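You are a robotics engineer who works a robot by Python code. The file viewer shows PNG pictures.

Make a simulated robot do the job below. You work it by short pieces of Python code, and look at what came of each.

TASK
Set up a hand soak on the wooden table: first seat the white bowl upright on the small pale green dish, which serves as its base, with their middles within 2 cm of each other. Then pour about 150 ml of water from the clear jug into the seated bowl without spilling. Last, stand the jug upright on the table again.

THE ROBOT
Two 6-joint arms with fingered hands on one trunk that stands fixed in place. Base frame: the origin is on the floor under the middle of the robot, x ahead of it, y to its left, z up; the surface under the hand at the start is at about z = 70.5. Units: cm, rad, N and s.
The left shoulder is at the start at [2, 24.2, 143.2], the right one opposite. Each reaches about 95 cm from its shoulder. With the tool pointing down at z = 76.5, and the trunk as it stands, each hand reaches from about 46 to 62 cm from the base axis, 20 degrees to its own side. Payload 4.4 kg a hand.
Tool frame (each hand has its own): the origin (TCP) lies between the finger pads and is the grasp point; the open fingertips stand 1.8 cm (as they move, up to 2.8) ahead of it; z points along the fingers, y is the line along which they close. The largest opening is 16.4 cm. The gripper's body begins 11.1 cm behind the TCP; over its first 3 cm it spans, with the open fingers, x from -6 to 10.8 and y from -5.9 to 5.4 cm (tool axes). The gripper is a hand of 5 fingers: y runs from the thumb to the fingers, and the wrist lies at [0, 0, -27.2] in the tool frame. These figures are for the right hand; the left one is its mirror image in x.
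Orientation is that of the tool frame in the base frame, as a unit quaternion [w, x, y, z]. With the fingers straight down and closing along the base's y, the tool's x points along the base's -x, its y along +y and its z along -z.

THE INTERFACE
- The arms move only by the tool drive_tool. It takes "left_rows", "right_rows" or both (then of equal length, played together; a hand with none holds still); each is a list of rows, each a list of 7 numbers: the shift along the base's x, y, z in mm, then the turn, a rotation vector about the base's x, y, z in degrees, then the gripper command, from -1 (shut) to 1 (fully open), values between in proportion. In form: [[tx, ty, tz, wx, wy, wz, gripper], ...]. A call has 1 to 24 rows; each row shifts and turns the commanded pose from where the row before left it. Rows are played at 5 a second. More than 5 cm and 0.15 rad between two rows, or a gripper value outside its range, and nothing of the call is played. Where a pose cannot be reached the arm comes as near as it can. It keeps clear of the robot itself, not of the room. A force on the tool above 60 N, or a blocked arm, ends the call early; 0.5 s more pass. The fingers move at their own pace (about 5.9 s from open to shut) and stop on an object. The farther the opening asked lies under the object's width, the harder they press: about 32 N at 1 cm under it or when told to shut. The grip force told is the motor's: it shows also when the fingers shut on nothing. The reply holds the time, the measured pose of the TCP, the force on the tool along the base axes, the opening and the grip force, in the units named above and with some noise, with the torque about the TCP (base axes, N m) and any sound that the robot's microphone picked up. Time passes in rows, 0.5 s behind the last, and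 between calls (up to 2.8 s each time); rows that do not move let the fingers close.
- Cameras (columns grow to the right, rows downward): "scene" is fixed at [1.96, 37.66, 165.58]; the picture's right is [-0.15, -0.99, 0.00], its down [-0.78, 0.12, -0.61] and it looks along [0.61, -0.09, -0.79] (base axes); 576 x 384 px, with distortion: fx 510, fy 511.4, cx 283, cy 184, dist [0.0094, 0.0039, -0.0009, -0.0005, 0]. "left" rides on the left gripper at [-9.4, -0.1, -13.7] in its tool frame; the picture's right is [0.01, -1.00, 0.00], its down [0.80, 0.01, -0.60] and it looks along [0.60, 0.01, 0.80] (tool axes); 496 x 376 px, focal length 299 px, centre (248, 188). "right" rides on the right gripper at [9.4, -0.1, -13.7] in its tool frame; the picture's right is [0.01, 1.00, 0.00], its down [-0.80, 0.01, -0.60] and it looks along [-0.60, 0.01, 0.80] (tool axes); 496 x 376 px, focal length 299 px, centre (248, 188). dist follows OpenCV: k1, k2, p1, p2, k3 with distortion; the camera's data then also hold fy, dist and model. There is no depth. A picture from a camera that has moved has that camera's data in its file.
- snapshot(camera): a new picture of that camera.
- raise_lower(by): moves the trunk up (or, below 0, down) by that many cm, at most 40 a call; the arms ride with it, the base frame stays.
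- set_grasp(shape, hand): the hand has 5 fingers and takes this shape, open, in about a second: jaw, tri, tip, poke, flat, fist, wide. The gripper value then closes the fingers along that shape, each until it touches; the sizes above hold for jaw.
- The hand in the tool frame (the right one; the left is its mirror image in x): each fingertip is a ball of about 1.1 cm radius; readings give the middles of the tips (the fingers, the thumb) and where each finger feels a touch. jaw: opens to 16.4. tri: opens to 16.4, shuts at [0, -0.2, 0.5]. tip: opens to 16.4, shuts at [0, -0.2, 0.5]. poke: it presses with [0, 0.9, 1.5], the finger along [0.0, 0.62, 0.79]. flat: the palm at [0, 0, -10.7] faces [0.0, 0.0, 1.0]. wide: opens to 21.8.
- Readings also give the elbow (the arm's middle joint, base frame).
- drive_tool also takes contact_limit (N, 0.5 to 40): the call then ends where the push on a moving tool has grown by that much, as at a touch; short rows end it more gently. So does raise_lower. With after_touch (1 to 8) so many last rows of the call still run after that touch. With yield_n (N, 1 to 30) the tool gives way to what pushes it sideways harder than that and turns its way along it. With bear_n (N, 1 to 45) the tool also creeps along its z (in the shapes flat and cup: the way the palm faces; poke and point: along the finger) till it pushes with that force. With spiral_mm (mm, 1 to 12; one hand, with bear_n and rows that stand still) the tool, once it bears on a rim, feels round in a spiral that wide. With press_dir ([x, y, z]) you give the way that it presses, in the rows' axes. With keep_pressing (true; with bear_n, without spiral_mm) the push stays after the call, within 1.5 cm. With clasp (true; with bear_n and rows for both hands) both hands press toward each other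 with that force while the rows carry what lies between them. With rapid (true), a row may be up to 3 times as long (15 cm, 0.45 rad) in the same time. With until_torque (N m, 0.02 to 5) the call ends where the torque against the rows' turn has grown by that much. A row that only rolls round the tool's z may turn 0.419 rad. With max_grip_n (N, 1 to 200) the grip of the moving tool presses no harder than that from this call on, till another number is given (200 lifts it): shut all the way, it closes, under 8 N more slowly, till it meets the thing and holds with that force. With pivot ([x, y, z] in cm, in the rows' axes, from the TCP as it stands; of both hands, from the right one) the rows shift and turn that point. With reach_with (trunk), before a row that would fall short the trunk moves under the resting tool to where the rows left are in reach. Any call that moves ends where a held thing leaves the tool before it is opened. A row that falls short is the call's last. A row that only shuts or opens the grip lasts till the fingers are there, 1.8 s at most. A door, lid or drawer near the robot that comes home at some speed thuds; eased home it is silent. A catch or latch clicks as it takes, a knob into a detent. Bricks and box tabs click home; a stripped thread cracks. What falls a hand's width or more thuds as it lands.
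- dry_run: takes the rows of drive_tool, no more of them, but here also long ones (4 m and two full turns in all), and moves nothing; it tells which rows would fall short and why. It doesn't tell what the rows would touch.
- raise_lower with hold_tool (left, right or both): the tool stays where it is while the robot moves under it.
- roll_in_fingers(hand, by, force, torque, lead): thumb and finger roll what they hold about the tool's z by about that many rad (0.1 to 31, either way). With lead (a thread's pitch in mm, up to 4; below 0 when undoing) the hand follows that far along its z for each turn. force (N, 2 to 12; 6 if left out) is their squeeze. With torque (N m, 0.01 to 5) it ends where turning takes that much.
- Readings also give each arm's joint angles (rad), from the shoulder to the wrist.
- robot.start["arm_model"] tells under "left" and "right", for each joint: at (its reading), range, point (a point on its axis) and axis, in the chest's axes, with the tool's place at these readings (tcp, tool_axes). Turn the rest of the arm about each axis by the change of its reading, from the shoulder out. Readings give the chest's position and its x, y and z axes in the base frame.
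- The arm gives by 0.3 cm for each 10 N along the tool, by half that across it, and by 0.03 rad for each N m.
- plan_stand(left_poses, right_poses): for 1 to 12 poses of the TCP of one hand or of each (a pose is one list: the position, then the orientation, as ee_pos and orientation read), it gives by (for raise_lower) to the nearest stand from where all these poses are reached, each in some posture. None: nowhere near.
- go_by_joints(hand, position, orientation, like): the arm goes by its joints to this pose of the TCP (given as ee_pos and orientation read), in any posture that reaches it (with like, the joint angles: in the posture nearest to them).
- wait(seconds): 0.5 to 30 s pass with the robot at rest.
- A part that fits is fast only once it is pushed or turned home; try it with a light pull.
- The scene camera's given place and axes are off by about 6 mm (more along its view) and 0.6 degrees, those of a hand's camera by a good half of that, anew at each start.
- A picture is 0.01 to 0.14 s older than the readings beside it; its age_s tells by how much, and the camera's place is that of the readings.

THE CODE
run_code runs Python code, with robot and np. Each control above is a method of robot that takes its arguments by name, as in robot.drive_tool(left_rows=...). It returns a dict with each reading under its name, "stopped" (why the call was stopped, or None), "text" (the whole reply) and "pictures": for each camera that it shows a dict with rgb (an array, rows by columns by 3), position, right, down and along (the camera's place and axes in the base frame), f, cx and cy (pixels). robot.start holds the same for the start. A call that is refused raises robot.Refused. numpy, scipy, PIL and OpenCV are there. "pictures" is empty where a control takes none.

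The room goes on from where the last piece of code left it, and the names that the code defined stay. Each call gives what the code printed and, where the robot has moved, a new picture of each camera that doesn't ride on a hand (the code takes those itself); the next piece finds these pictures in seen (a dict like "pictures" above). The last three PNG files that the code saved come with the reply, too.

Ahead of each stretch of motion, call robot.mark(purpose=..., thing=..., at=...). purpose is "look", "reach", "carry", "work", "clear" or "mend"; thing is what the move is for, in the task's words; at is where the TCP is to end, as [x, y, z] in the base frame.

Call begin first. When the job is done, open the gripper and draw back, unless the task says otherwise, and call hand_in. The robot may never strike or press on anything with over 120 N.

Request:
begin()

```text
The code runs in /workdir/runs/start0.
t: 0.0
left_ee_pos: [37.01, 51.54, 101.38]
left_orientation: [-0.001, 0.0, 1.0, 0.0]
left_contact_force: [0.3, 0.5, 1.0]
left_wrist_torque: [0.0, 0.0, -0.01]
left_finger_gap: 16.42
left_grip_force: 0.0
left_shape: jaw
left_fingertips: [[-4.29, 9.28, 0.61], [-1.36, 9.29, 0.59], [1.4, 9.28, 0.58], [4.27, 9.34, 0.64], [0.04, -9.73, 0.32]]
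left_joint angles: [-0.038, 1.121, 0.0, 1.854, -2.019, 1.653, -1.328]
left_elbow: [3.87, 56.23, 127.93]
right_ee_pos: [62.39, 5.3, 109.65]
right_orientation: [0.0, 0.0, 1.0, -0.001]
right_contact_force: [-0.1, 0.6, -0.5]
right_wrist_torque: [0.03, -0.01, 0.01]
right_finger_gap: 16.39
right_grip_force: 0.1
right_shape: jaw
right_fingertips: [[4.29, 9.24, 0.64], [1.41, 9.36, 0.75], [-1.44, 9.28, 0.76], [-4.27, 9.33, 0.64], [-0.02, -9.59, 0.36]]
right_joint angles: [1.154, -0.213, 0.0, 0.827, 0.072, -1.888, -1.08]
right_elbow: [33.51, -9.98, 130.12]
trunk travel left (down, up): [-68.4, 5.8]
chest position: [0.85, 0.54, 143.09]
chest axes: [[1.0, 0.0004, -0.0066], [-0.0004, 1.0, -0.0044], [0.0066, 0.0044, 1.0]]
at 0 s; pictures: scene
```

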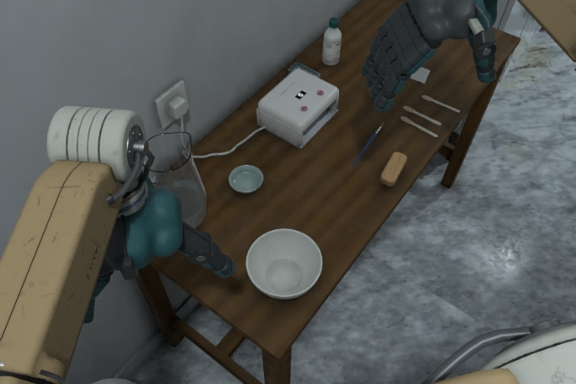

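```python
import cv2, json
from PIL import Image
print({k:(v if k not in('pictures',) else None) for k,v in robot.start.items() if k!='text'})
P={}
for c in ['scene','left','right']:
    r=robot.snapshot(camera=c)
    p=r['pictures'][c]; P[c]=p
    print(c,{k:v for k,v in p.items() if k!='rgb'})
    Image.fromarray(p['rgb']).resize((p['rgb'].shape[1]*2,p['rgb'].shape[0]*2),Image.LANCZOS).save(f'{c}0.png')
```

```text
{'stopped': None, 't': 0.0, 'left_ee_pos': [37.01, 51.54, 101.38], 'left_orientation': [-0.001, 0.0, 1.0, 0.0], 'left_contact_force': [0.3, 0.5, 1.0], 'left_wrist_torque': [0.0, 0.0, -0.01], 'left_finger_gap': 16.42, 'left_grip_force': 0.0, 'left_shape': 'jaw', 'left_fingertips': [[-4.29, 9.28, 0.61], [-1.36, 9.29, 0.59], [1.4, 9.28, 0.58], [4.27, 9.34, 0.64], [0.04, -9.73, 0.32]], 'left_joint angles': [-0.038, 1.121, 0.0, 1.854, -2.019, 1.653, -1.328], 'left_elbow': [3.87, 56.23, 127.93], 'right_ee_pos': [62.39, 5.3, 109.65], 'right_orientation': [0.0, 0.0, 1.0, -0.001], 'right_contact_force': [-0.1, 0.6, -0.5], 'right_wrist_torque': [0.03, -0.01, 0.01], 'right_finger_gap': 16.39, 'right_grip_force': 0.1, 'right_shape': 'jaw', 'right_fingertips': [[4.29, 9.24, 0.64], [1.41, 9.36, 0.75], [-1.44, 9.28, 0.76], [-4.27, 9.33, 0.64], [-0.02, -9.59, 0.36]], 'right_joint angles': [1.154, -0.213, 0.0, 0.827, 0.072, -1.888, -1.08], 'right_elbow': [33.51, -9.98, 130.12], 'trunk travel left (down, up)': [-68.4, 5.8], 'chest position': [0.85, 0.54, 143.09], 'chest axes': [[1.0, 0.0004, -0.0066], [-0.0004, 1.0, -0.0044], [0.0066, 0.0044, 1.0]], 'pictures': None, 'arm_model': {'left': {'at': [-0.0391, 1.1198, 0.0, 1.85319, -2.01847, 1.65283, -1.32854], 'range': [[-1.15192, 2.96706], [-0.40143, 2.56563], [0.0, 0.0], [0.03491, 2.51327], [-2.86234, 2.86234], [-2.00713, 2.00713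], [-3.00197, 3.00197]], 'point': [[1.17, 16.42, 0.19], [1.09, 23.61, 0.22], [0.83, 33.18, -4.36], [3.32, 55.54, -15.14], [14.2, 55.71, -15.5], [35.65, 50.38, -13.51], [35.71, 50.42, -19.0]], 'axis': [[0.0017, -0.954, -0.2997], [0.9994, 0.0117, -0.0315], [0.0, 0.0, 0.0], [-0.0233, -0.4321, -0.9015], [-0.9666, 0.24, -0.09], [0.2402, 0.9707, 0.0087], [-0.0099, -0.0066, 0.9999]], 'slides': [False, False, False, False, False, False, False], 'tcp': [35.92, 50.56, -40.7], 'tool_axes': [[-1.0, 0.0004, -0.0099], [0.0003, 1.0, 0.0066], [0.0099, 0.0066, -0.9999]]}, 'right': {'at': [1.15349, -0.2138, 0.0, 0.82816, 0.07103, -1.88757, -1.08018], 'range': [[-1.15192, 2.96706], [-0.40143, 2.56563], [0.0, 0.0], [0.03491, 2.51327], [-2.86234, 2.86234], [-2.00713, 2.00713], [-3.00197, 3.00197]], 'point': [[1.17, -17.67, 0.04], [3.11, -24.49, 1.23], [11.58, -20.6, -3.82], [32.59, -10.68, -12.91], [42.3, -5.76, -12.43], [60.83, 4.11, -5.24], [60.89, 4.15, -10.74]], 'axis': [[-0.0017, -0.9566, 0.2913], [-0.4002, -0.2664, -0.8769], [0.0, 0.0, 0.0], [0.4489, -0.8911, 0.0658], [0.8351, 0.4446, 0.3239], [0.4704, -0.8825, -0.0014], [0.0108, 0.0074, -0.9999]], 'slides': [False, False, False, False, False, False, False], 'tcp': [61.13, 4.31, -32.44], 'tool_axes': [[-0.9999, 0.001, -0.0108], [0.0009, 1.0, 0.0074], [0.0108, 0.0074, -0.9999]]}}}
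scene {'position': array([  1.96,  37.66, 165.58]), 'right': array([-0.1471, -0.9891,  0.    ]), 'down': array([-0.7824,  0.1164, -0.6118]), 'along': array([ 0.6052, -0.09  , -0.791 ]), 'f': 510.0, 'cx': 283.0, 'cy': 184.0, 'fy': 511.4, 'dist': array([ 0.0094,  0.0039, -0.0009, -0.0005,  0.    ]), 'model': 'radial', 'age_s': 0.033}
left {'position': array([ 46.57,  51.48, 115.13]), 'right': array([-0.0132, -0.9999,  0.0038]), 'down': array([-0.7982,  0.0129,  0.6021]), 'along': array([-0.6021,  0.0049, -0.7984]), 'f': 299.4, 'cx': 248.0, 'cy': 188.0, 'age_s': 0.048}
right {'position': array([ 53.05,   5.34, 123.58]), 'right': array([-1.240e-02,  9.999e-01, -6.000e-04]), 'down': array([0.8018, 0.0103, 0.5975]), 'along': array([ 0.5975,  0.0068, -0.8018]), 'f': 299.4, 'cx': 248.0, 'cy': 188.0, 'age_s': 0.053}
at 0 s; pictures: scene0.png, left0.png, right0.png
```

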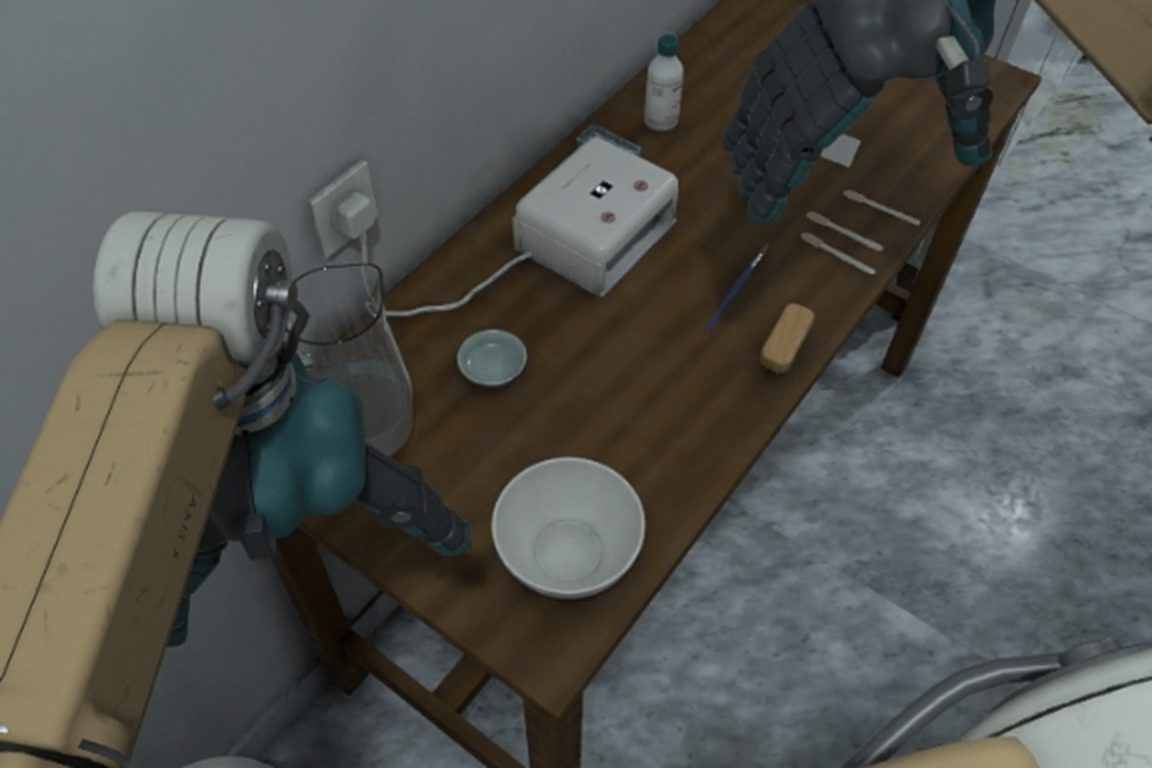

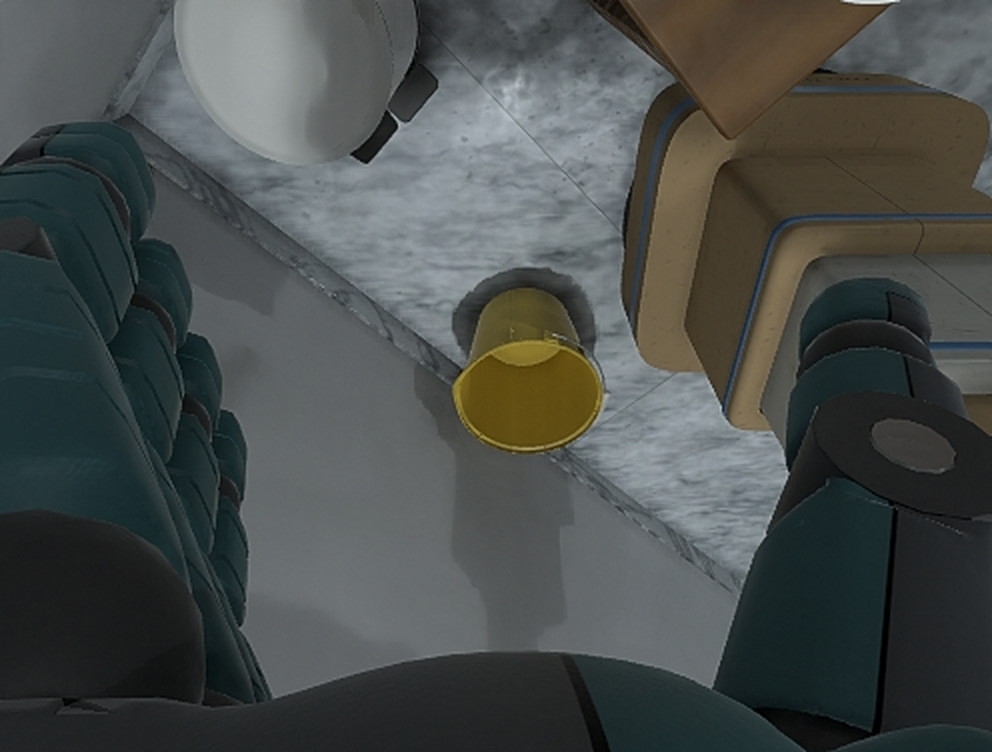

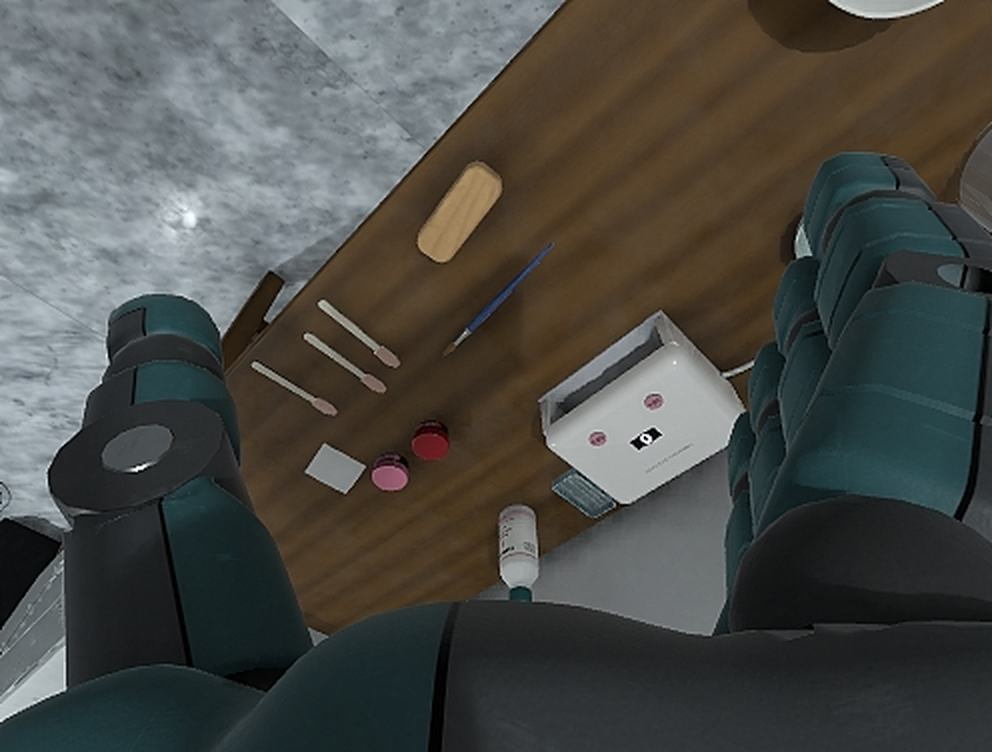

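```python
def ray(p,u,v):
    if 'dist' in p:
        K=np.array([[p['f'],0,p['cx']],[0,p.get('fy',p['f']),p['cy']],[0,0,1.]])
        x,y=cv2.undistortPoints(np.array([[[u,v]]],float),K,np.array(p['dist']))[0,0]
    else: x,y=(u-p['cx'])/p['f'],(v-p['cy'])/p['f']
    d=np.array(p['along'])+x*np.array(p['right'])+y*np.array(p['down'])
    return np.array(p['position'],float),d/np.linalg.norm(d)
def onz(p,u,v,z):
    o,d=ray(p,u,v); return o+d*(z-o[2])/d[2]
def proj(p,X):
    X=np.atleast_2d(np.array(X,float))-p['position']
    c=np.stack([X@p['right'],X@p['down'],X@p['along']],1)
    K=np.array([[p['f'],0,p['cx']],[0,p.get('fy',p['f']),p['cy']],[0,0,1.]])
    return cv2.projectPoints(c,np.zeros(3),np.zeros(3),K,np.array(p.get('dist',np.zeros(5)),float))[0][:,0]
def tri(*obs):
    A=np.zeros((3,3));b=np.zeros(3);rs=[]
    for p,u,v in obs:
        o,d=ray(p,u,v);M=np.eye(3)-np.outer(d,d);A+=M;b+=M@o;rs.append((o,M))
    X=np.linalg.solve(A,b);return X,[np.linalg.norm(M@(X-o)) for o,M in rs]
def crop(img,box,s,name,gam=1.0,grid=True):
    x0,y0,x1,y1=box
    a=np.clip(img[y0:y1,x0:x1].astype(float),0,255)
    a=(255*(a/255)**gam).astype(np.uint8)
    a=cv2.resize(a,None,fx=s,fy=s,interpolation=cv2.INTER_CUBIC)
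    if grid:
        for x in range((x0//10+1)*10,x1,10):
            X=int((x-x0+.5)*s);cv2.line(a,(X,0),(X,6),(255,255,0),1);cv2.putText(a,str(x),(X-10,18),0,0.35,(255,255,0),1)
        for y in range((y0//10+1)*10,y1,10):
            Y=int((y-y0+.5)*s);cv2.line(a,(0,Y),(6,Y),(255,255,0),1);cv2.putText(a,str(y),(8,Y+4),0,0.35,(255,255,0),1)
    if name: Image.fromarray(a).save(name)
    return a
def avg(c,n=6):
    ps=[robot.snapshot(camera=c)['pictures'][c] for i in range(n)]
    p=dict(ps[0]);p['rgb']=np.mean([q['rgb'] for q in ps],0)
    for k in ['position','right','down','along']: p[k]=np.mean([q[k] for q in ps],0)
    return p
S0=avg('scene',10);R0=avg('right');L0=avg('left')
crop(S0['rgb'],(120,110,240,250),7,'a.png',0.6)
crop(S0['rgb'],(210,150,340,310),6,'b.png',0.8)
for n,a,b in [('brush tail',(353.5,166),(276.5,122)),('btn',(320.5,93),(298.5,219.5)),('btn2',(304,108.5),(327,200.5)),('stick',(437.5,136),(160.5,150.5))]:
    print(n,tri((S0,*a),(R0,*b)))
print('corner',tri((S0,277,357),(L0,364,69)))
for n,uv in dict(corner=(277,357),c2=(520,38),back=(193,146),back2=(358,0),le=(152,264),dish=(246,180),bowl=(284,276),jug=(185,213)).items(): print(n,onz(S0,*uv,70.5))
```

```text
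brush tail (array([74.95232143, 10.41282699, 74.25034249]), [np.float64(0.30588827580185907), np.float64(0.3058882758018518)])
btn (array([91.25229839, 15.26685613, 82.2979774 ]), [np.float64(0.1742168233632039), np.float64(0.17421682336323718)])
btn2 (array([86.96481347, 19.97748893, 81.93022053]), [np.float64(0.21716617043898517), np.float64(0.2171661704390111)])
stick (array([ 79.82784348, -10.74131983,  75.969651  ]), [np.float64(0.6556715765248217), np.float64(0.6556715765248279)])
corner (array([34.29702146, 34.35971405, 70.56501241]), [np.float64(0.4802246446912932), np.float64(0.4802246446912936)])
corner [34.57430648 33.93855902 70.5       ]
c2 [118.98839639 -51.93137652  70.5       ]
back [89.85050511 47.32298271 70.5       ]
back2 [145.80115021  -8.43585973  70.5       ]
le [57.78437305 57.17667535 70.5       ]
dish [77.17874443 35.34243743 70.5       ]
bowl [50.9340608  30.16702986 70.5       ]
jug [69.79253592 49.92983957 70.5       ]
at 0 s; pictures: a.png, b.png
```

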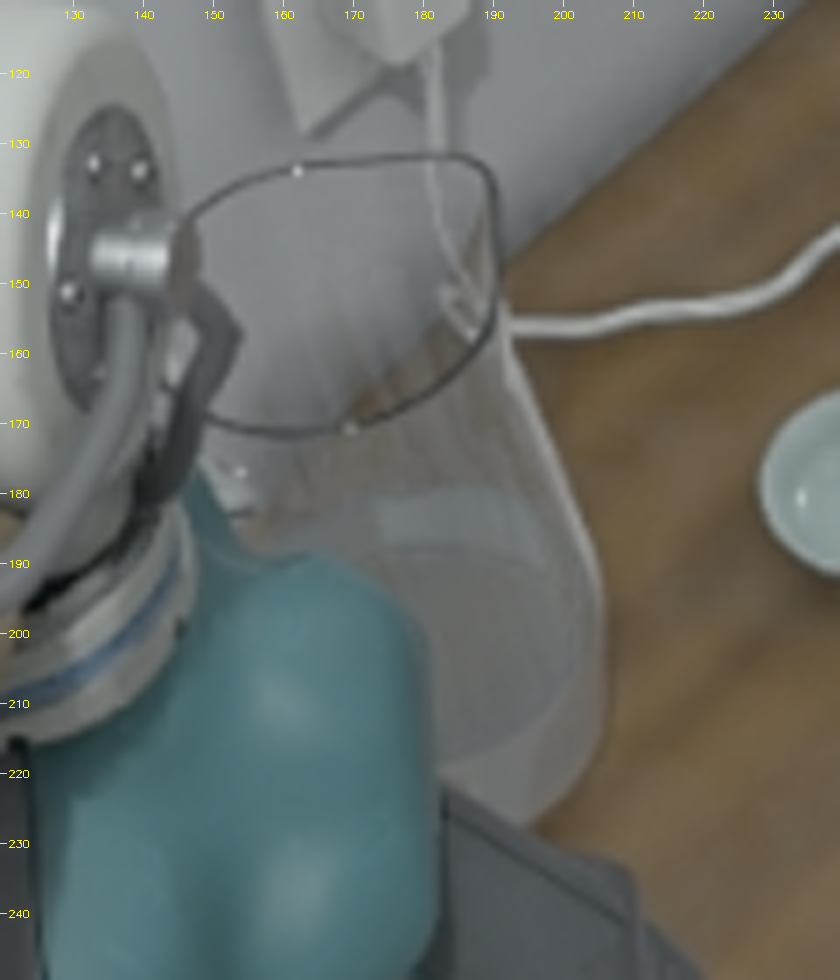

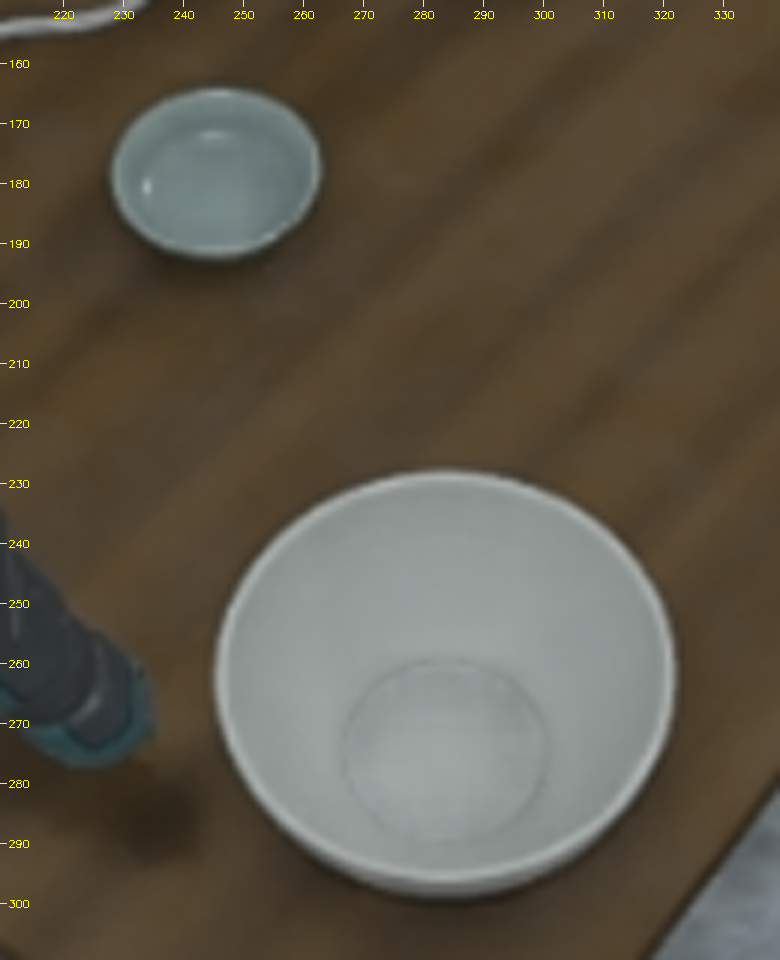

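```python
from scipy.spatial.transform import Rotation as Rot, Slerp
from scipy.optimize import least_squares
np.set_printoptions(precision=2,suppress=True,linewidth=160)
def q2R(q): return Rot.from_quat([q[1],q[2],q[3],q[0]]).as_matrix()
def R2q(R):
    q=Rot.from_matrix(R).as_quat(); return [float(q[3]),float(q[0]),float(q[1]),float(q[2])]
def frame(z,y):
    z=np.array(z,float);z/=np.linalg.norm(z);y=np.array(y,float);y-=z*(y@z);y/=np.linalg.norm(y);return np.stack([np.cross(y,z),y,z],1)
def Rz(d): return Rot.from_euler('z',d,degrees=True).as_matrix()
def Ry(d): return Rot.from_euler('y',d,degrees=True).as_matrix()
def Rx(d): return Rot.from_euler('x',d,degrees=True).as_matrix()
RD=frame([0,0,-1],[0,1,0])
print('room corner',onz(L0,62,58,8),onz(L0,368,288,8),onz(L0,88,0,8))
for tilt in [0,15,30,45,60]:
    for yaw in [0,-45,-68,45]:
        R=Rz(8)@Ry(-tilt)@Rz(yaw)@RD
        r=robot.plan_stand(left_poses=[[51,30,77]+R2q(R),[76,35.4,78]+R2q(R)])
        print(tilt,yaw,r['text'])
crop(S0['rgb'],(240,0,480,200),4,'a.png',0.8)
crop(R0['rgb'],(100,60,390,320),4,'b.png',0.8)
crop(R0['rgb'],(356,0,496,150),6,'c.png',0.7)
```

```text
room corner [ 21.63 114.06   8.  ] [-110.59  -18.93    8.  ] [38.04 99.76  8.  ]
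0 0 by: None
0 -45 by: None
0 -68 by: None
0 45 by: None
15 0 by: None
15 -45 by: None
15 -68 by: None
15 45 by: None
30 0 by: -30.0
30 -45 by: -30.0
30 -68 by: -30.0
30 45 by: -30.0
45 0 by: -40.0
45 -45 by: -40.0
45 -68 by: -40.0
45 45 by: -40.0
60 0 by: -30.0
60 -45 by: -30.0
60 -68 by: -30.0
60 45 by: -30.0
at 0 s; pictures: scene, a.png, b.png, c.png
```

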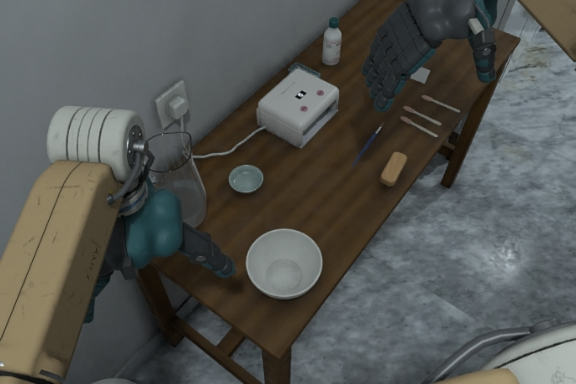

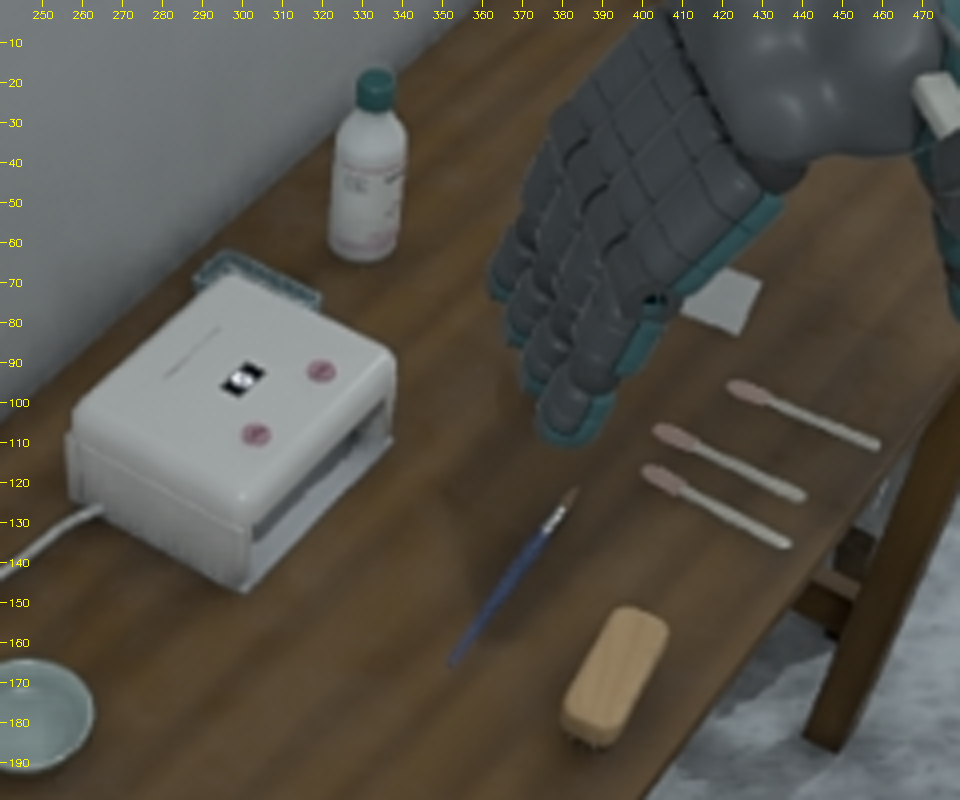

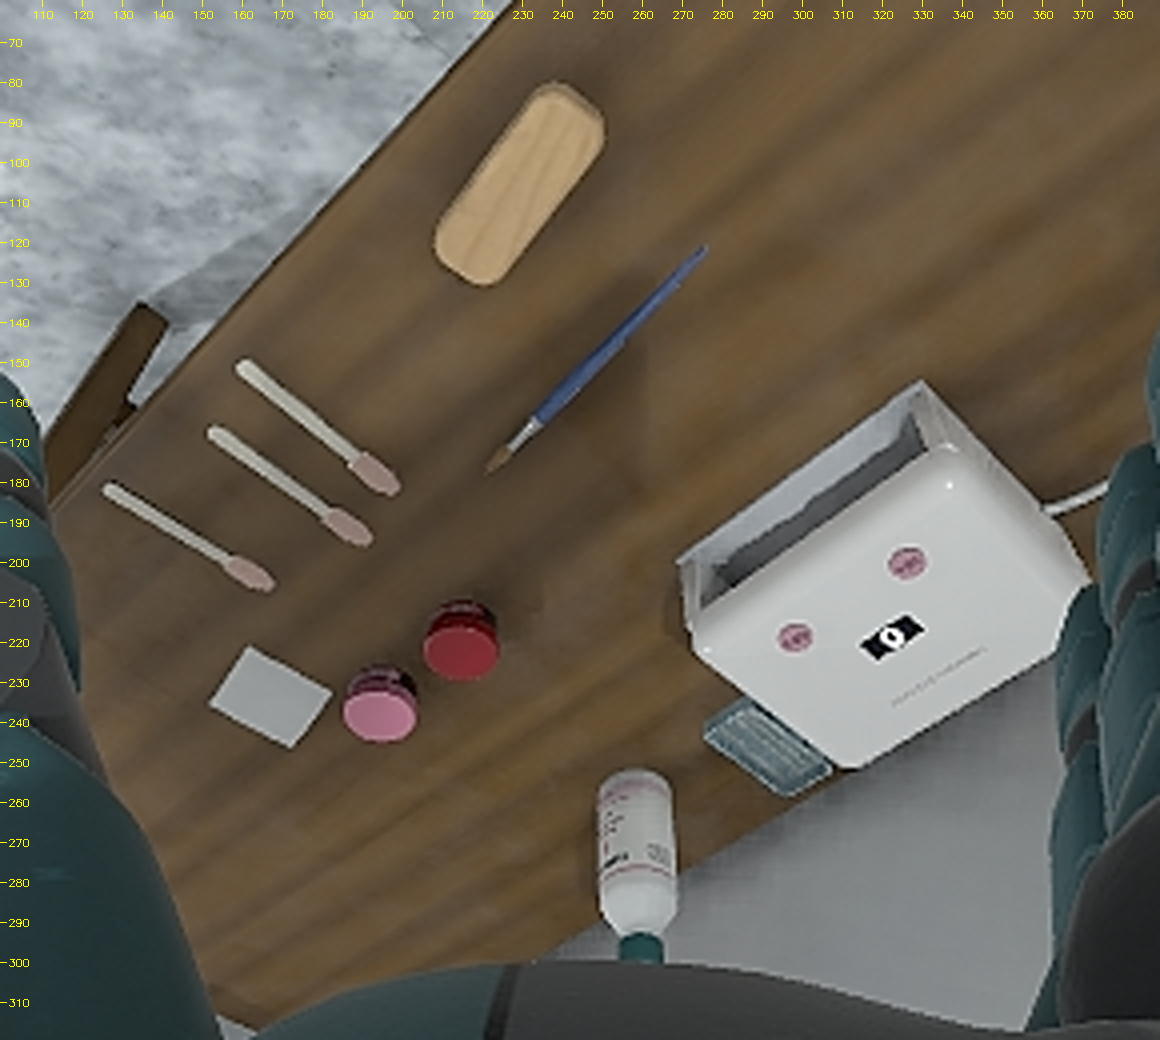

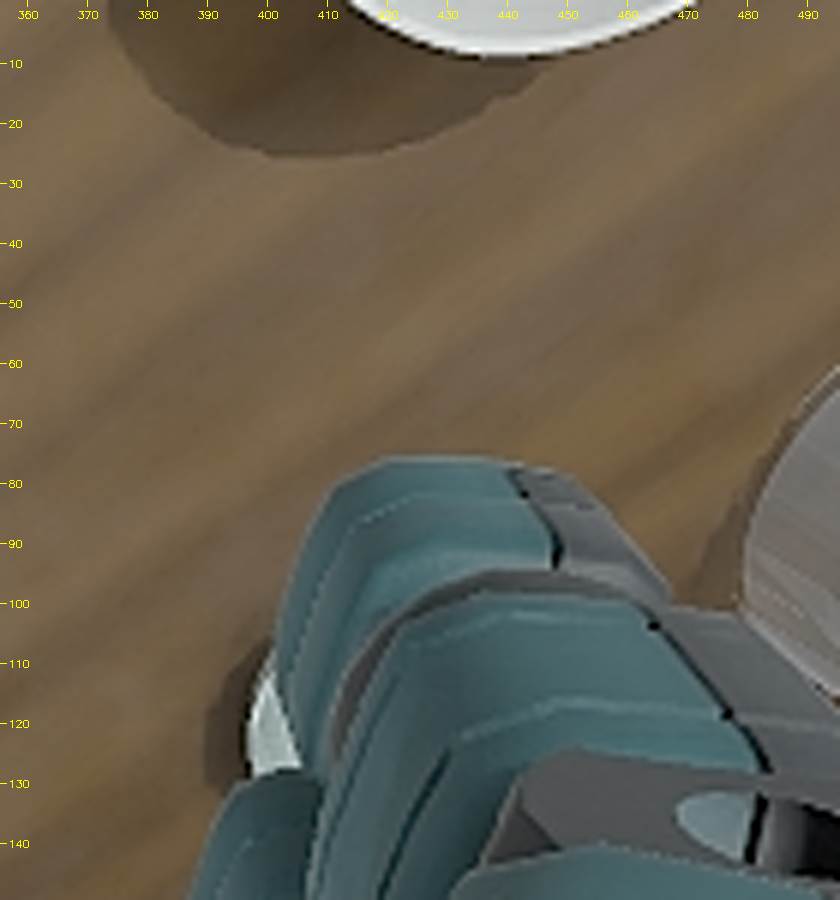

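```python
sc=lambda X,Y:(X/4+239.5,Y/4-.5); rc=lambda X,Y:(X/4+99.5,Y/4+59.5)
C=[((452,664),(706,248),.3),((545,532),(535,422),.35),((787,544),(243,367),.3),((802,497),(213,432),.3),((877,446),(109,489),.3),((663,480),(374,473),.4),((676,437),(347,526),.4),((749,392),(249,573),.4),((739,334),(248,646),.1),((761,281),(209,704),.1),((245,592),(921,380),.1),((393,441),(678,562),.1),((321,371),(795,637),None),((256,435),(907,563),None),((243,380),(892,637),None)]
for a,b,h in C:
    X,e=tri((S0,*sc(*a)),(R0,*rc(*b)));print(X,round(e[0],2),h, onz(R0,*rc(*b),70.5+(h or 8)),onz(S0,*sc(*a),70.5+(h or 8)))
def adj(p,d):
    q=dict(p);R=Rot.from_rotvec(np.radians(d[3:6])).as_matrix()
    q['position']=p['position']+d[:3]
    for k in ['right','down','along']: q[k]=R@p[k]
    return q
st=robot.start
def tips(r,h):
    return np.array(r[h+'_ee_pos'])+np.array(r[h+'_fingertips'])@q2R(r[h+'_orientation']).T
im=crop(S0['rgb'],(0,0,576,384),3,None,0.7,False)
for h in ['left','right']:
    for X in tips(st,h):
        u,v=proj(S0,X)[0];rad=1.1*510/((X-S0['position'])@S0['along'])
        cv2.circle(im,(int((u+.5)*3),int((v+.5)*3)),int(rad*3),(255,0,0),1)
Image.fromarray(im).save('a.png')
im=crop(R0['rgb'],(0,0,496,376),2,None,0.7,False)
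for X in tips(st,'right'):
    u,v=proj(R0,X)[0];rad=1.1*299/((X-R0['position'])@R0['along'])
    cv2.circle(im,(int((u+.5)*2),int((v+.5)*2)),int(rad*2),(255,0,0),1)
Image.fromarray(im).save('b.png')
```

```text
[75.12 10.46 74.04] 0.12 0.3 [76.67 10.88 70.8 ] [77.58  9.43 70.8 ]
[83.6   2.8  75.12] 0.13 0.35 [86.42  2.65 70.85] [87.31  1.1  70.85]
[ 80.36 -10.87  75.47] 0.52 0.3 [ 83.38 -12.    70.8 ] [ 84.07 -13.8   70.8 ]
[ 83.43 -12.65  76.16] 0.57 0.3 [ 87.29 -14.21  70.8 ] [ 87.9  -16.11  70.8 ]
[ 86.41 -18.19  76.71] 0.7 0.3 [ 91.03 -20.49  70.8 ] [ 91.64 -22.54  70.8 ]
[85.78 -4.97 76.29] 0.21 0.4 [89.72 -6.02 70.9 ] [90.62 -7.65 70.9 ]
[88.11 -6.3  77.47] 0.18 0.4 [93.31 -7.86 70.9 ] [94.33 -9.65 70.9 ]
[ 89.38 -10.83  79.47] 0.27 0.4 [ 96.75 -13.81  70.9 ] [ 97.77 -15.79  70.9 ]
[ 92.21 -10.75  81.58] 0.16 0.1 [102.7  -14.89  70.6 ] [103.79 -17.12  70.6 ]
[ 93.67 -12.11  84.18] 0.01 0.1 [107.67 -18.12  70.6 ] [108.95 -20.41  70.6 ]
[82.   21.34 74.09] 0.21 0.1 [83.81 22.33 70.6 ] [85.32 20.79 70.6 ]
[92.35 10.2  75.13] 0.11 0.1 [95.87 10.61 70.6 ] [97.03  8.85 70.6 ]
[91.51 15.33 82.08] 0.36 None [94.31 16.03 78.5 ] [95.88 14.38 78.5 ]
[87.29 19.99 81.59] 0.3 None [89.41 20.91 78.5 ] [90.86 19.39 78.5 ]
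[91.79 20.01 81.72] 0.37 None [94.25 20.96 78.5 ] [95.79 19.35 78.5 ]
at 0 s; pictures: a.png, b.png
```

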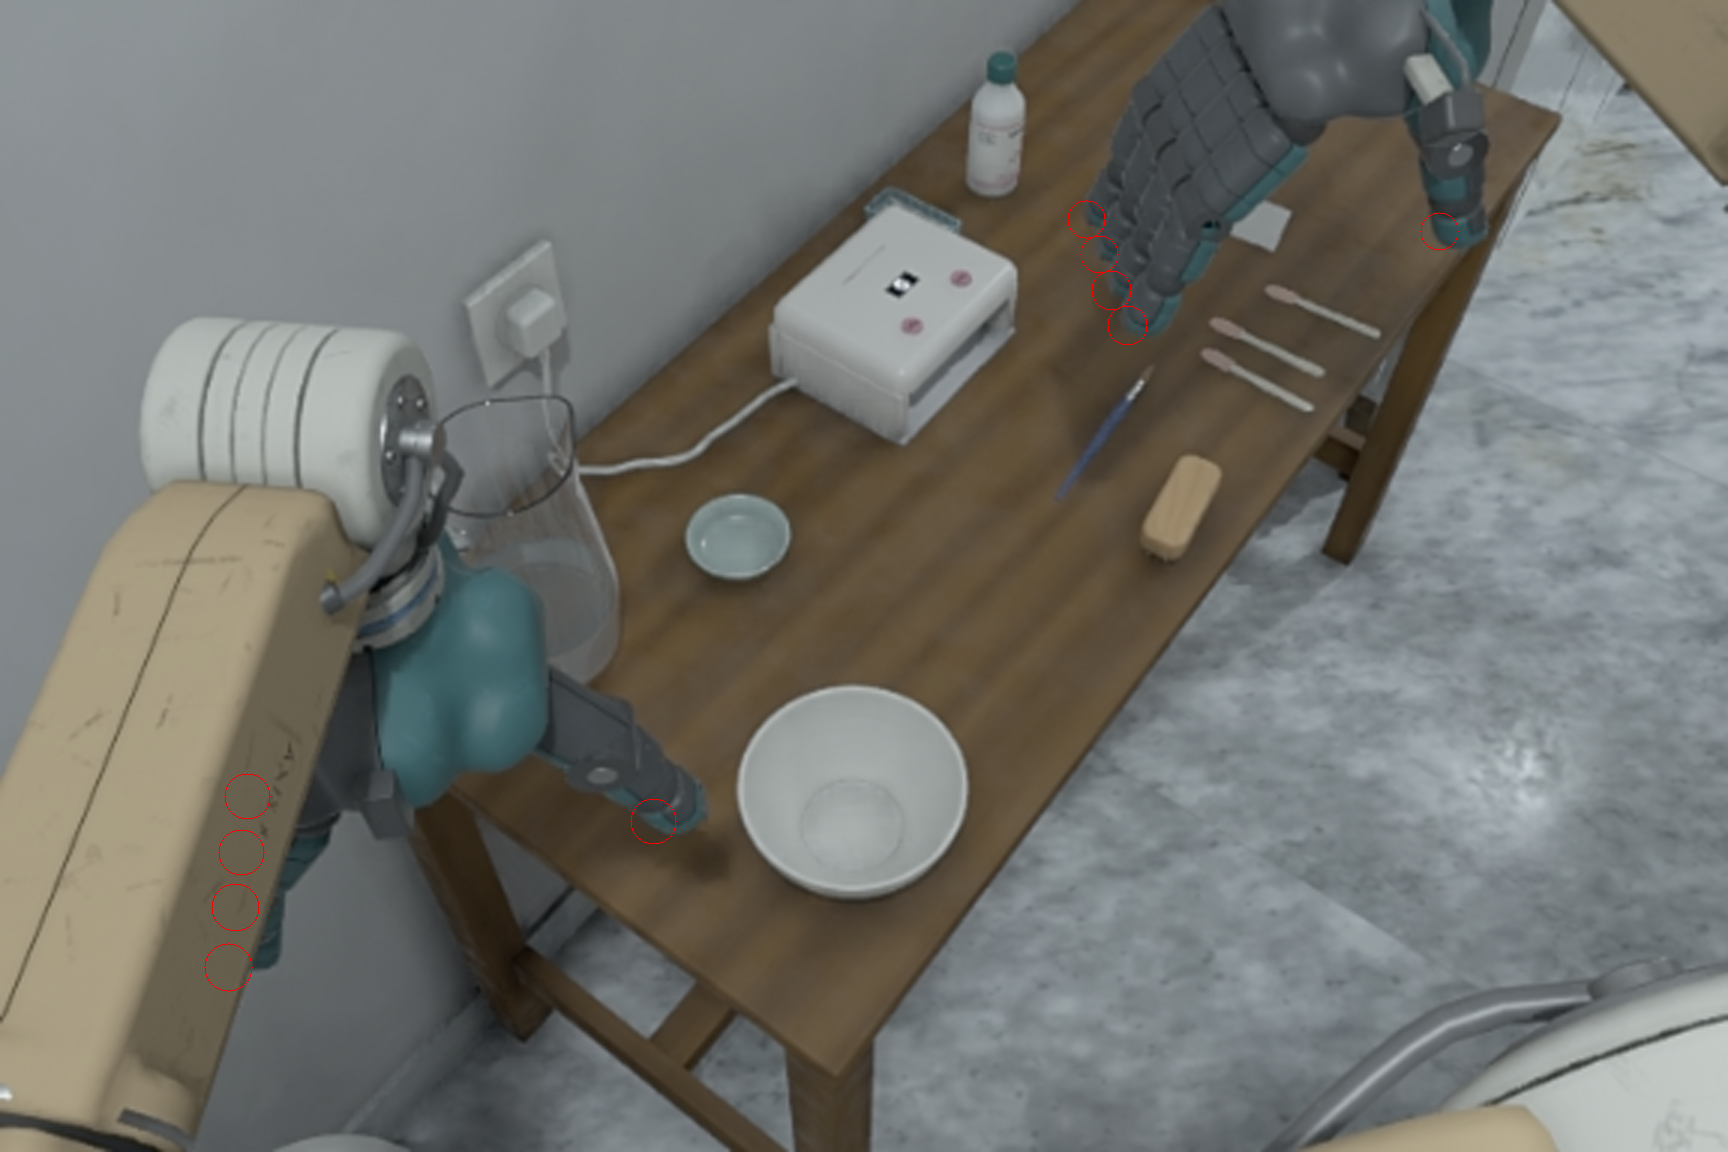

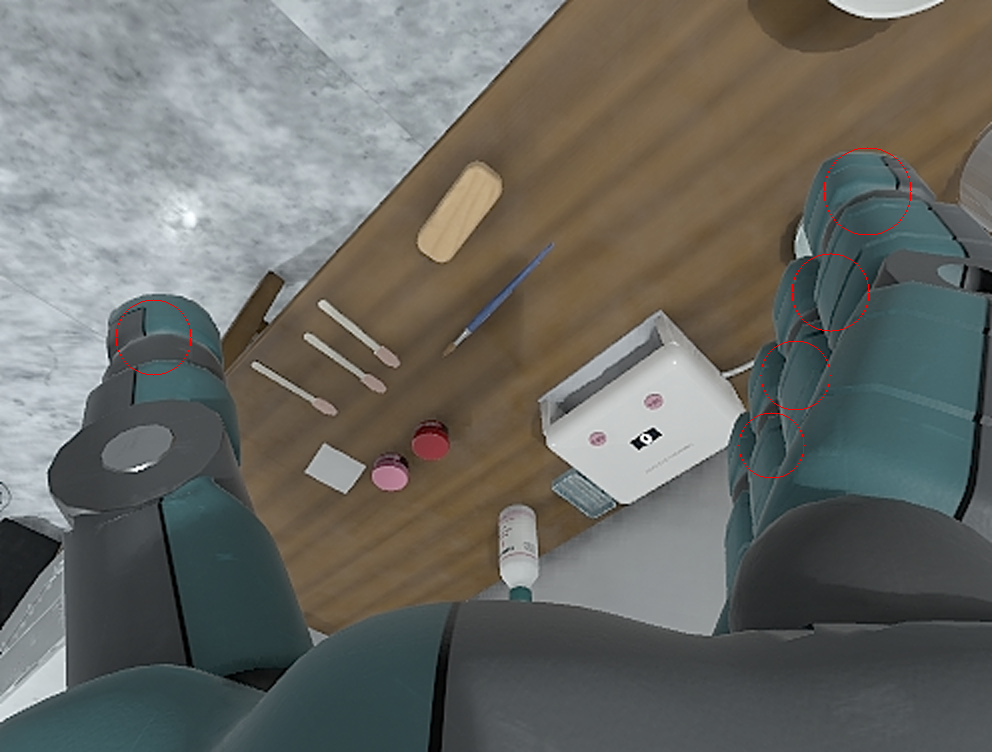

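```python
t3=lambda X,Y:(X/3-.5,Y/3-.5)
FT=[(tips(st,'right')[4],t3(1461,226)),(tips(st,'right')[0],t3(1148,314)),(tips(st,'left')[4],t3(680,808))]
def res(x):
    S=adj(S0,x[:6]);Rr=adj(R0,x[6:12]);L=adj(L0,x[12:18]);zt=x[18]
    r=list(x[:3]/.5)+list(x[3:6]/.5)+list(x[6:9]/.25)+list(x[9:12]/.3)+list(x[12:15]/.25)+list(x[15:18]/.3)+[(zt-70.5)/.5]
    for a,b,h in C:
        if h is None:
            X,_=tri((S,*sc(*a)),(Rr,*rc(*b)));r+=list((proj(S,X)[0]-sc(*a))/.4)
        else:
            X=onz(Rr,*rc(*b),zt+h);r+=list((proj(S,X)[0]-sc(*a))/.6)
    X=onz(L,364,69,zt);r+=list((proj(S,X)[0]-t3(838,1074))/1.2)
    for X,uv in FT: r+=list((proj(S,X)[0]-uv)/1.5)
    return np.array(r)
o=least_squares(res,np.r_[np.zeros(18),70.5]);print(o.x,o.cost);print(o.fun)
print(np.sqrt(np.diag(np.linalg.inv(o.jac.T@o.jac))))
dS=o.x[:6];S=adj(S0,dS);Rr=adj(R0,o.x[6:12]);L=adj(L0,o.x[12:18]);ZT=o.x[18]
from scipy.ndimage import map_coordinates
def edgepts(img,c,rad,angs,w=5,sign=-1):
    g=img.mean(2);out=[]
    for a in np.radians(angs):
        d=np.array([np.cos(a)*rad[0],np.sin(a)*rad[1]]);n=d/np.linalg.norm(d)
        s=np.arange(-w,w,.1);pts=np.array(c)+d+s[:,None]*n
        v=map_coordinates(g,[pts[:,1],pts[:,0]],order=3);k=np.argmax(sign*np.gradient(v));out.append(pts[k])
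    return np.array(out)
def circfit(p,pts,z):
    X=np.array([onz(p,*q,z)[:2] for q in pts])
    o=least_squares(lambda x:np.linalg.norm(X-x[:2],axis=1)-x[2],np.r_[X.mean(0),4]);return o.x,np.std(o.fun)
bp=edgepts(S0['rgb'],(283.8,262),(38,34),np.arange(-200,21,10))
dp=edgepts(S0['rgb'],(245.5,178),(17.5,14),np.arange(0,360,15),3)
rb=[(413.5,0),(421,4.3),(430,7.7),(440,8.8),(450,7.8),(460,5),(471,0.3)]
for z in [76,77,78,79,80]:
    c,e=circfit(S,bp,z);print(z,c,round(e,3),np.array([np.linalg.norm(onz(Rr,*q,z)[:2]-c[:2])-c[2] for q in rb]), np.linalg.norm(onz(L,434,2,z)[:2]-c[:2])-c[2])
for z in [72,72.5,73]: 
    c,e=circfit(S,dp,z);print(z,c,e,np.linalg.norm(onz(Rr,396.5,122,z)[:2]-c[:2])-c[2])
ib=[(266.3,274),(300.8,274),(283.5,259),(283.5,290)]
print(circfit(S,ib,ZT+.6))
print('table',[onz(S,*uv,ZT) for uv in [t3(838,1074),t3(1560,118),t3(580,443),t3(1080,0),t3(450,790)]])
```

```text
[-0.14  0.65  0.06  0.05  0.32  0.55  0.04  0.02  0.09  0.12 -0.19 -0.26 -0.06 -0.01  0.02 -0.02  0.07 -0.02 70.24] 8.22012926421715
[-0.27  1.3   0.12  0.1   0.64  1.09  0.17  0.08  0.37  0.38 -0.65 -0.86 -0.23 -0.04  0.08 -0.06  0.23 -0.07 -0.51 -0.21 -0.27  0.52 -0.67 -0.32 -0.18 -0.66
 -0.73 -0.68 -0.56  1.08 -0.32  0.72  0.12  0.45  0.22 -0.37  0.18  0.27  0.61 -0.59  1.41 -0.41 -0.6   0.2   0.63  0.14  0.35  0.09  0.27 -0.06 -0.2   0.39
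 -0.35  0.38  0.53 -1.24 -0.11]
[0.33 0.33 0.35 0.22 0.24 0.2  0.21 0.21 0.21 0.22 0.23 0.22 0.22 0.22 0.24 0.26 0.26 0.29 0.32]
76 [50.75 31.36  7.59] 0.026 [-0.52 -0.57 -0.51 -0.44 -0.35 -0.25 -0.11] 0.5681866732736758
77 [50.2  31.43  7.51] 0.026 [ 0.24  0.14  0.12  0.08  0.04  0.   -0.01] -0.023156467803200798
78 [49.66 31.51  7.42] 0.025 [1.01 0.87 0.77 0.64 0.5  0.34 0.19] -0.5899529091881082
79 [49.11 31.59  7.34] 0.025 [1.79 1.62 1.46 1.25 1.02 0.76 0.49] -1.1244748239889137
80 [48.57 31.67  7.25] 0.025 [2.57 2.37 2.17 1.9  1.59 1.24 0.86] -1.6160739106222355
72 [75.69 36.87  4.07] 0.03486063641741235 -0.2613637763175394
72.5 [75.29 36.87  4.05] 0.034674495346447884 0.06485018775086893
73 [74.9  36.88  4.02] 0.03448835427548474 0.3938277629640341
(array([50.47, 31.44,  3.55]), np.float64(0.011954918060202099))
table [array([33.84, 34.65, 70.24]), array([118.29, -49.38,  70.24]), array([88.55, 48.93, 70.24]), array([144.97,  -6.63,  70.24]), array([57.29, 58.97, 70.24])]
at 0 s; pictures: none, as the robot has not moved
```

```python
AM=st['arm_model']['left']
def fk(q,chest,cax):
    R=np.eye(3);t=np.zeros(3);pts=[]
    for i in range(7):
        p=np.array(AM['point'][i]);a=np.array(AM['axis'][i]);pts.append(R@p+t)
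        if np.linalg.norm(a)<.5: continue
        Ri=Rot.from_rotvec(a/np.linalg.norm(a)*(q[i]-AM['at'][i])).as_matrix()
        t=t+R@(p-Ri@p);R=R@Ri
    Cx=np.array(cax).T
    return Cx@(R@np.array(AM['tcp'])+t)+chest, Cx@R@np.array(AM['tool_axes']).T, np.array(pts)@Cx.T+chest
CH=np.array(st['chest position']);CA=st['chest axes']
print(fk(st['left_joint angles'],CH,CA))
rng=np.array(AM['range']);idx=[0,1,3,4,5,6]
def ik(p,R,q0,chest,cax=CA):
    def f(x):
        q=np.zeros(7);q[idx]=x;a,b,_=fk(q,chest,cax);return np.r_[a-p,30*Rot.from_matrix(b@R.T).as_rotvec()]
    o=least_squares(f,np.clip(np.array(q0)[idx],rng[idx,0]+.01,rng[idx,1]-.01),bounds=(rng[idx,0],rng[idx,1]))
    q=np.zeros(7);q[idx]=o.x;return q,np.linalg.norm(o.fun),fk(q,chest,cax)[2]
jc=lambda X,Y:(X/7+119.5,Y/7+109.5)
rim=[jc(*a) for a in [(190,218),(240,183),(297,168),(210,417),(280,434),(350,427),(420,397),(470,355),(492,315)]]
base=[jc(*a) for a in [(602,735),(580,780),(530,822)]]
for z in [86,88,90,92]:
    print(z,circfit(S,rim,z),onz(S,*jc(482,165),z))
print([onz(S,*b,ZT+.5) for b in base],[onz(Rr,*b,ZT+.5) for b in [(495,60),(485,73),(479.5,88),(479,100)]])
X=np.array([onz(S,*b,ZT+.5) for b in base]+[onz(Rr,*b,ZT+.5) for b in [(485,73),(479.5,88),(479,100)]])[:,:2]
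print(least_squares(lambda x:np.linalg.norm(X-x[:2],axis=1)-x[2],[70,52,6]).x)
def Rbowl(h,t): return Rz(h)@Ry(-t)@frame([0,0,-1],[1,0,0])
def Rside(h,pit): return Rz(h)@Ry(pit)@frame([1,0,0],[0,1,0])
for dz in [-15,-20,-25,-30]:
    ch=CH+[0,0,dz-1];q=st['left_joint angles'];print('dz',dz)
    for n,p,R in [('pre',[41,30,85],Rbowl(10,25)),('g',[44.7,30.5,75.3],Rbowl(10,25)),('pl',[69.9,36,77.3],Rbowl(10,25)),('jugpre',[63,42,88],Rside(55,20)),('jug',[69.5,51.3,82],Rside(55,10))]:
        q,e,pts=ik(np.array(p),R,q,ch);print(n,q,round(e,2),pts[3],pts[5])
```

```text
(array([ 36.54,  50.96, 102.01]), array([[-1.,  0.,  0.],
       [ 0.,  1.,  0.],
       [-0.,  0., -1.]]), array([[  2.01,  16.96, 143.2 ],
       [  1.93,  24.15, 143.2 ],
       [  1.65,  33.71, 138.59],
       [  4.08,  56.03, 127.72],
       [ 14.96,  56.19, 127.31],
       [ 36.41,  50.86, 129.2 ],
       [ 36.44,  50.88, 123.71]]))
86 (array([73.81, 52.9 ,  5.26]), np.float64(0.03577287765505132)) [78.35 47.99 86.  ]
88 (array([72.  , 52.54,  5.13]), np.float64(0.03487451721351228)) [76.43 47.74 88.  ]
90 (array([70.19, 52.17,  5.  ]), np.float64(0.03397615677197263)) [74.51 47.5  90.  ]
92 (array([68.39, 51.8 ,  4.87]), np.float64(0.033077796330431015)) [72.59 47.26 92.  ]
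[array([67.58, 46.7 , 70.74]), array([65.95, 47.47, 70.74]), array([64.59, 49.09, 70.74])] [array([65.72, 46.91, 70.74]), array([67.84, 46.25, 70.74]), array([70.41, 46.52, 70.74]), array([72.58, 47.46, 70.74])]
[69.23 51.53  5.24]
dz -15
pre [-0.08  0.33  0.    2.31 -2.86  1.78 -2.78] 1.6 [ 2.05 35.8  93.67] [ 29.82  30.01 110.1 ]
g [-0.09  0.29  0.    1.99 -2.86  1.46 -2.89] 2.95 [ 1.69 34.34 93.2 ] [ 33.57  32.19 100.48]
pl [ 0.6   0.35  0.    1.05 -2.86  1.23 -2.96] 0.55 [ 25.83  33.73 101.95] [ 58.6   34.64 102.02]
jugpre [ 0.2   0.7   0.    1.82 -2.86  1.28 -0.65] 20.42 [ 11.95  46.57 101.42] [ 42.81  41.51 111.27]
jug [ 0.54  0.19  0.    0.75 -1.36 -0.94 -2.91] 0.0 [23.74 28.67 98.96] [54.14 29.36 86.73]
dz -20
pre [ 0.01  0.35  0.    2.39 -2.86  1.95 -2.73] 0.54 [ 5.55 36.25 89.01] [ 29.72  28.69 109.82]
g [-0.05  0.32  0.    2.11 -2.86  1.62 -2.83] 2.22 [ 3.3  35.25 88.5 ] [ 33.56  31.29 100.47]
pl [ 0.62  0.37  0.    1.18 -2.86  1.37 -2.93] 0.15 [26.11 34.43 97.48] [ 58.58  34.17 101.97]
jugpre [ 0.24  0.75  0.    1.92 -2.86  1.42 -0.6 ] 19.23 [13.07 47.85 98.04] [ 42.15  40.08 111.01]
jug [ 0.3   0.7   0.    1.34 -2.86  0.73 -0.88] 21.28 [15.25 46.18 97.49] [47.78 49.99 98.78]
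dz -25
pre [ 0.09  0.53  0.    2.46 -2.65  2.01 -2.54] 1.31 [ 8.33 41.93 87.09] [ 29.17  29.51 109.14]
g [ 0.02  0.34  0.    2.21 -2.86  1.77 -2.78] 1.32 [ 5.7  35.96 83.91] [ 33.48  30.16 100.32]
pl [ 0.65  0.4   0.    1.28 -2.84  1.49 -2.9 ] 0.0 [26.91 35.25 93.59] [ 58.58  34.   101.94]
jugpre [ 0.29  0.8   0.    2.   -2.86  1.53 -0.57] 17.96 [14.43 48.82 94.67] [ 41.49  38.7  110.17]
jug [ 0.3   0.78  0.    1.53 -2.86  0.96 -0.78] 20.51 [15.   48.23 94.34] [ 47.18  48.46 100.58]
dz -30
pre [ 0.2   0.79  0.    2.5  -2.34  2.01 -2.28] 1.92 [11.69 48.82 88.45] [ 28.93  30.42 109.4 ]
g [ 0.1   0.36  0.    2.29 -2.86  1.94 -2.74] 0.3 [ 8.93 36.33 79.54] [ 33.4   28.87 100.04]
pl [ 0.69  0.44  0.    1.34 -2.81  1.6  -2.88] 0.0 [28.05 36.11 90.2 ] [ 58.58  34.   101.94]
jugpre [ 0.35  0.84  0.    2.05 -2.86  1.64 -0.55] 16.68 [16.05 49.48 91.35] [ 40.91  37.41 108.97]
jug [ 0.33  0.84  0.    1.65 -2.86  1.11 -0.72] 19.49 [15.3  49.72 91.18] [ 46.5   46.98 100.88]
at 0 s; pictures: none, as the robot has not moved
```

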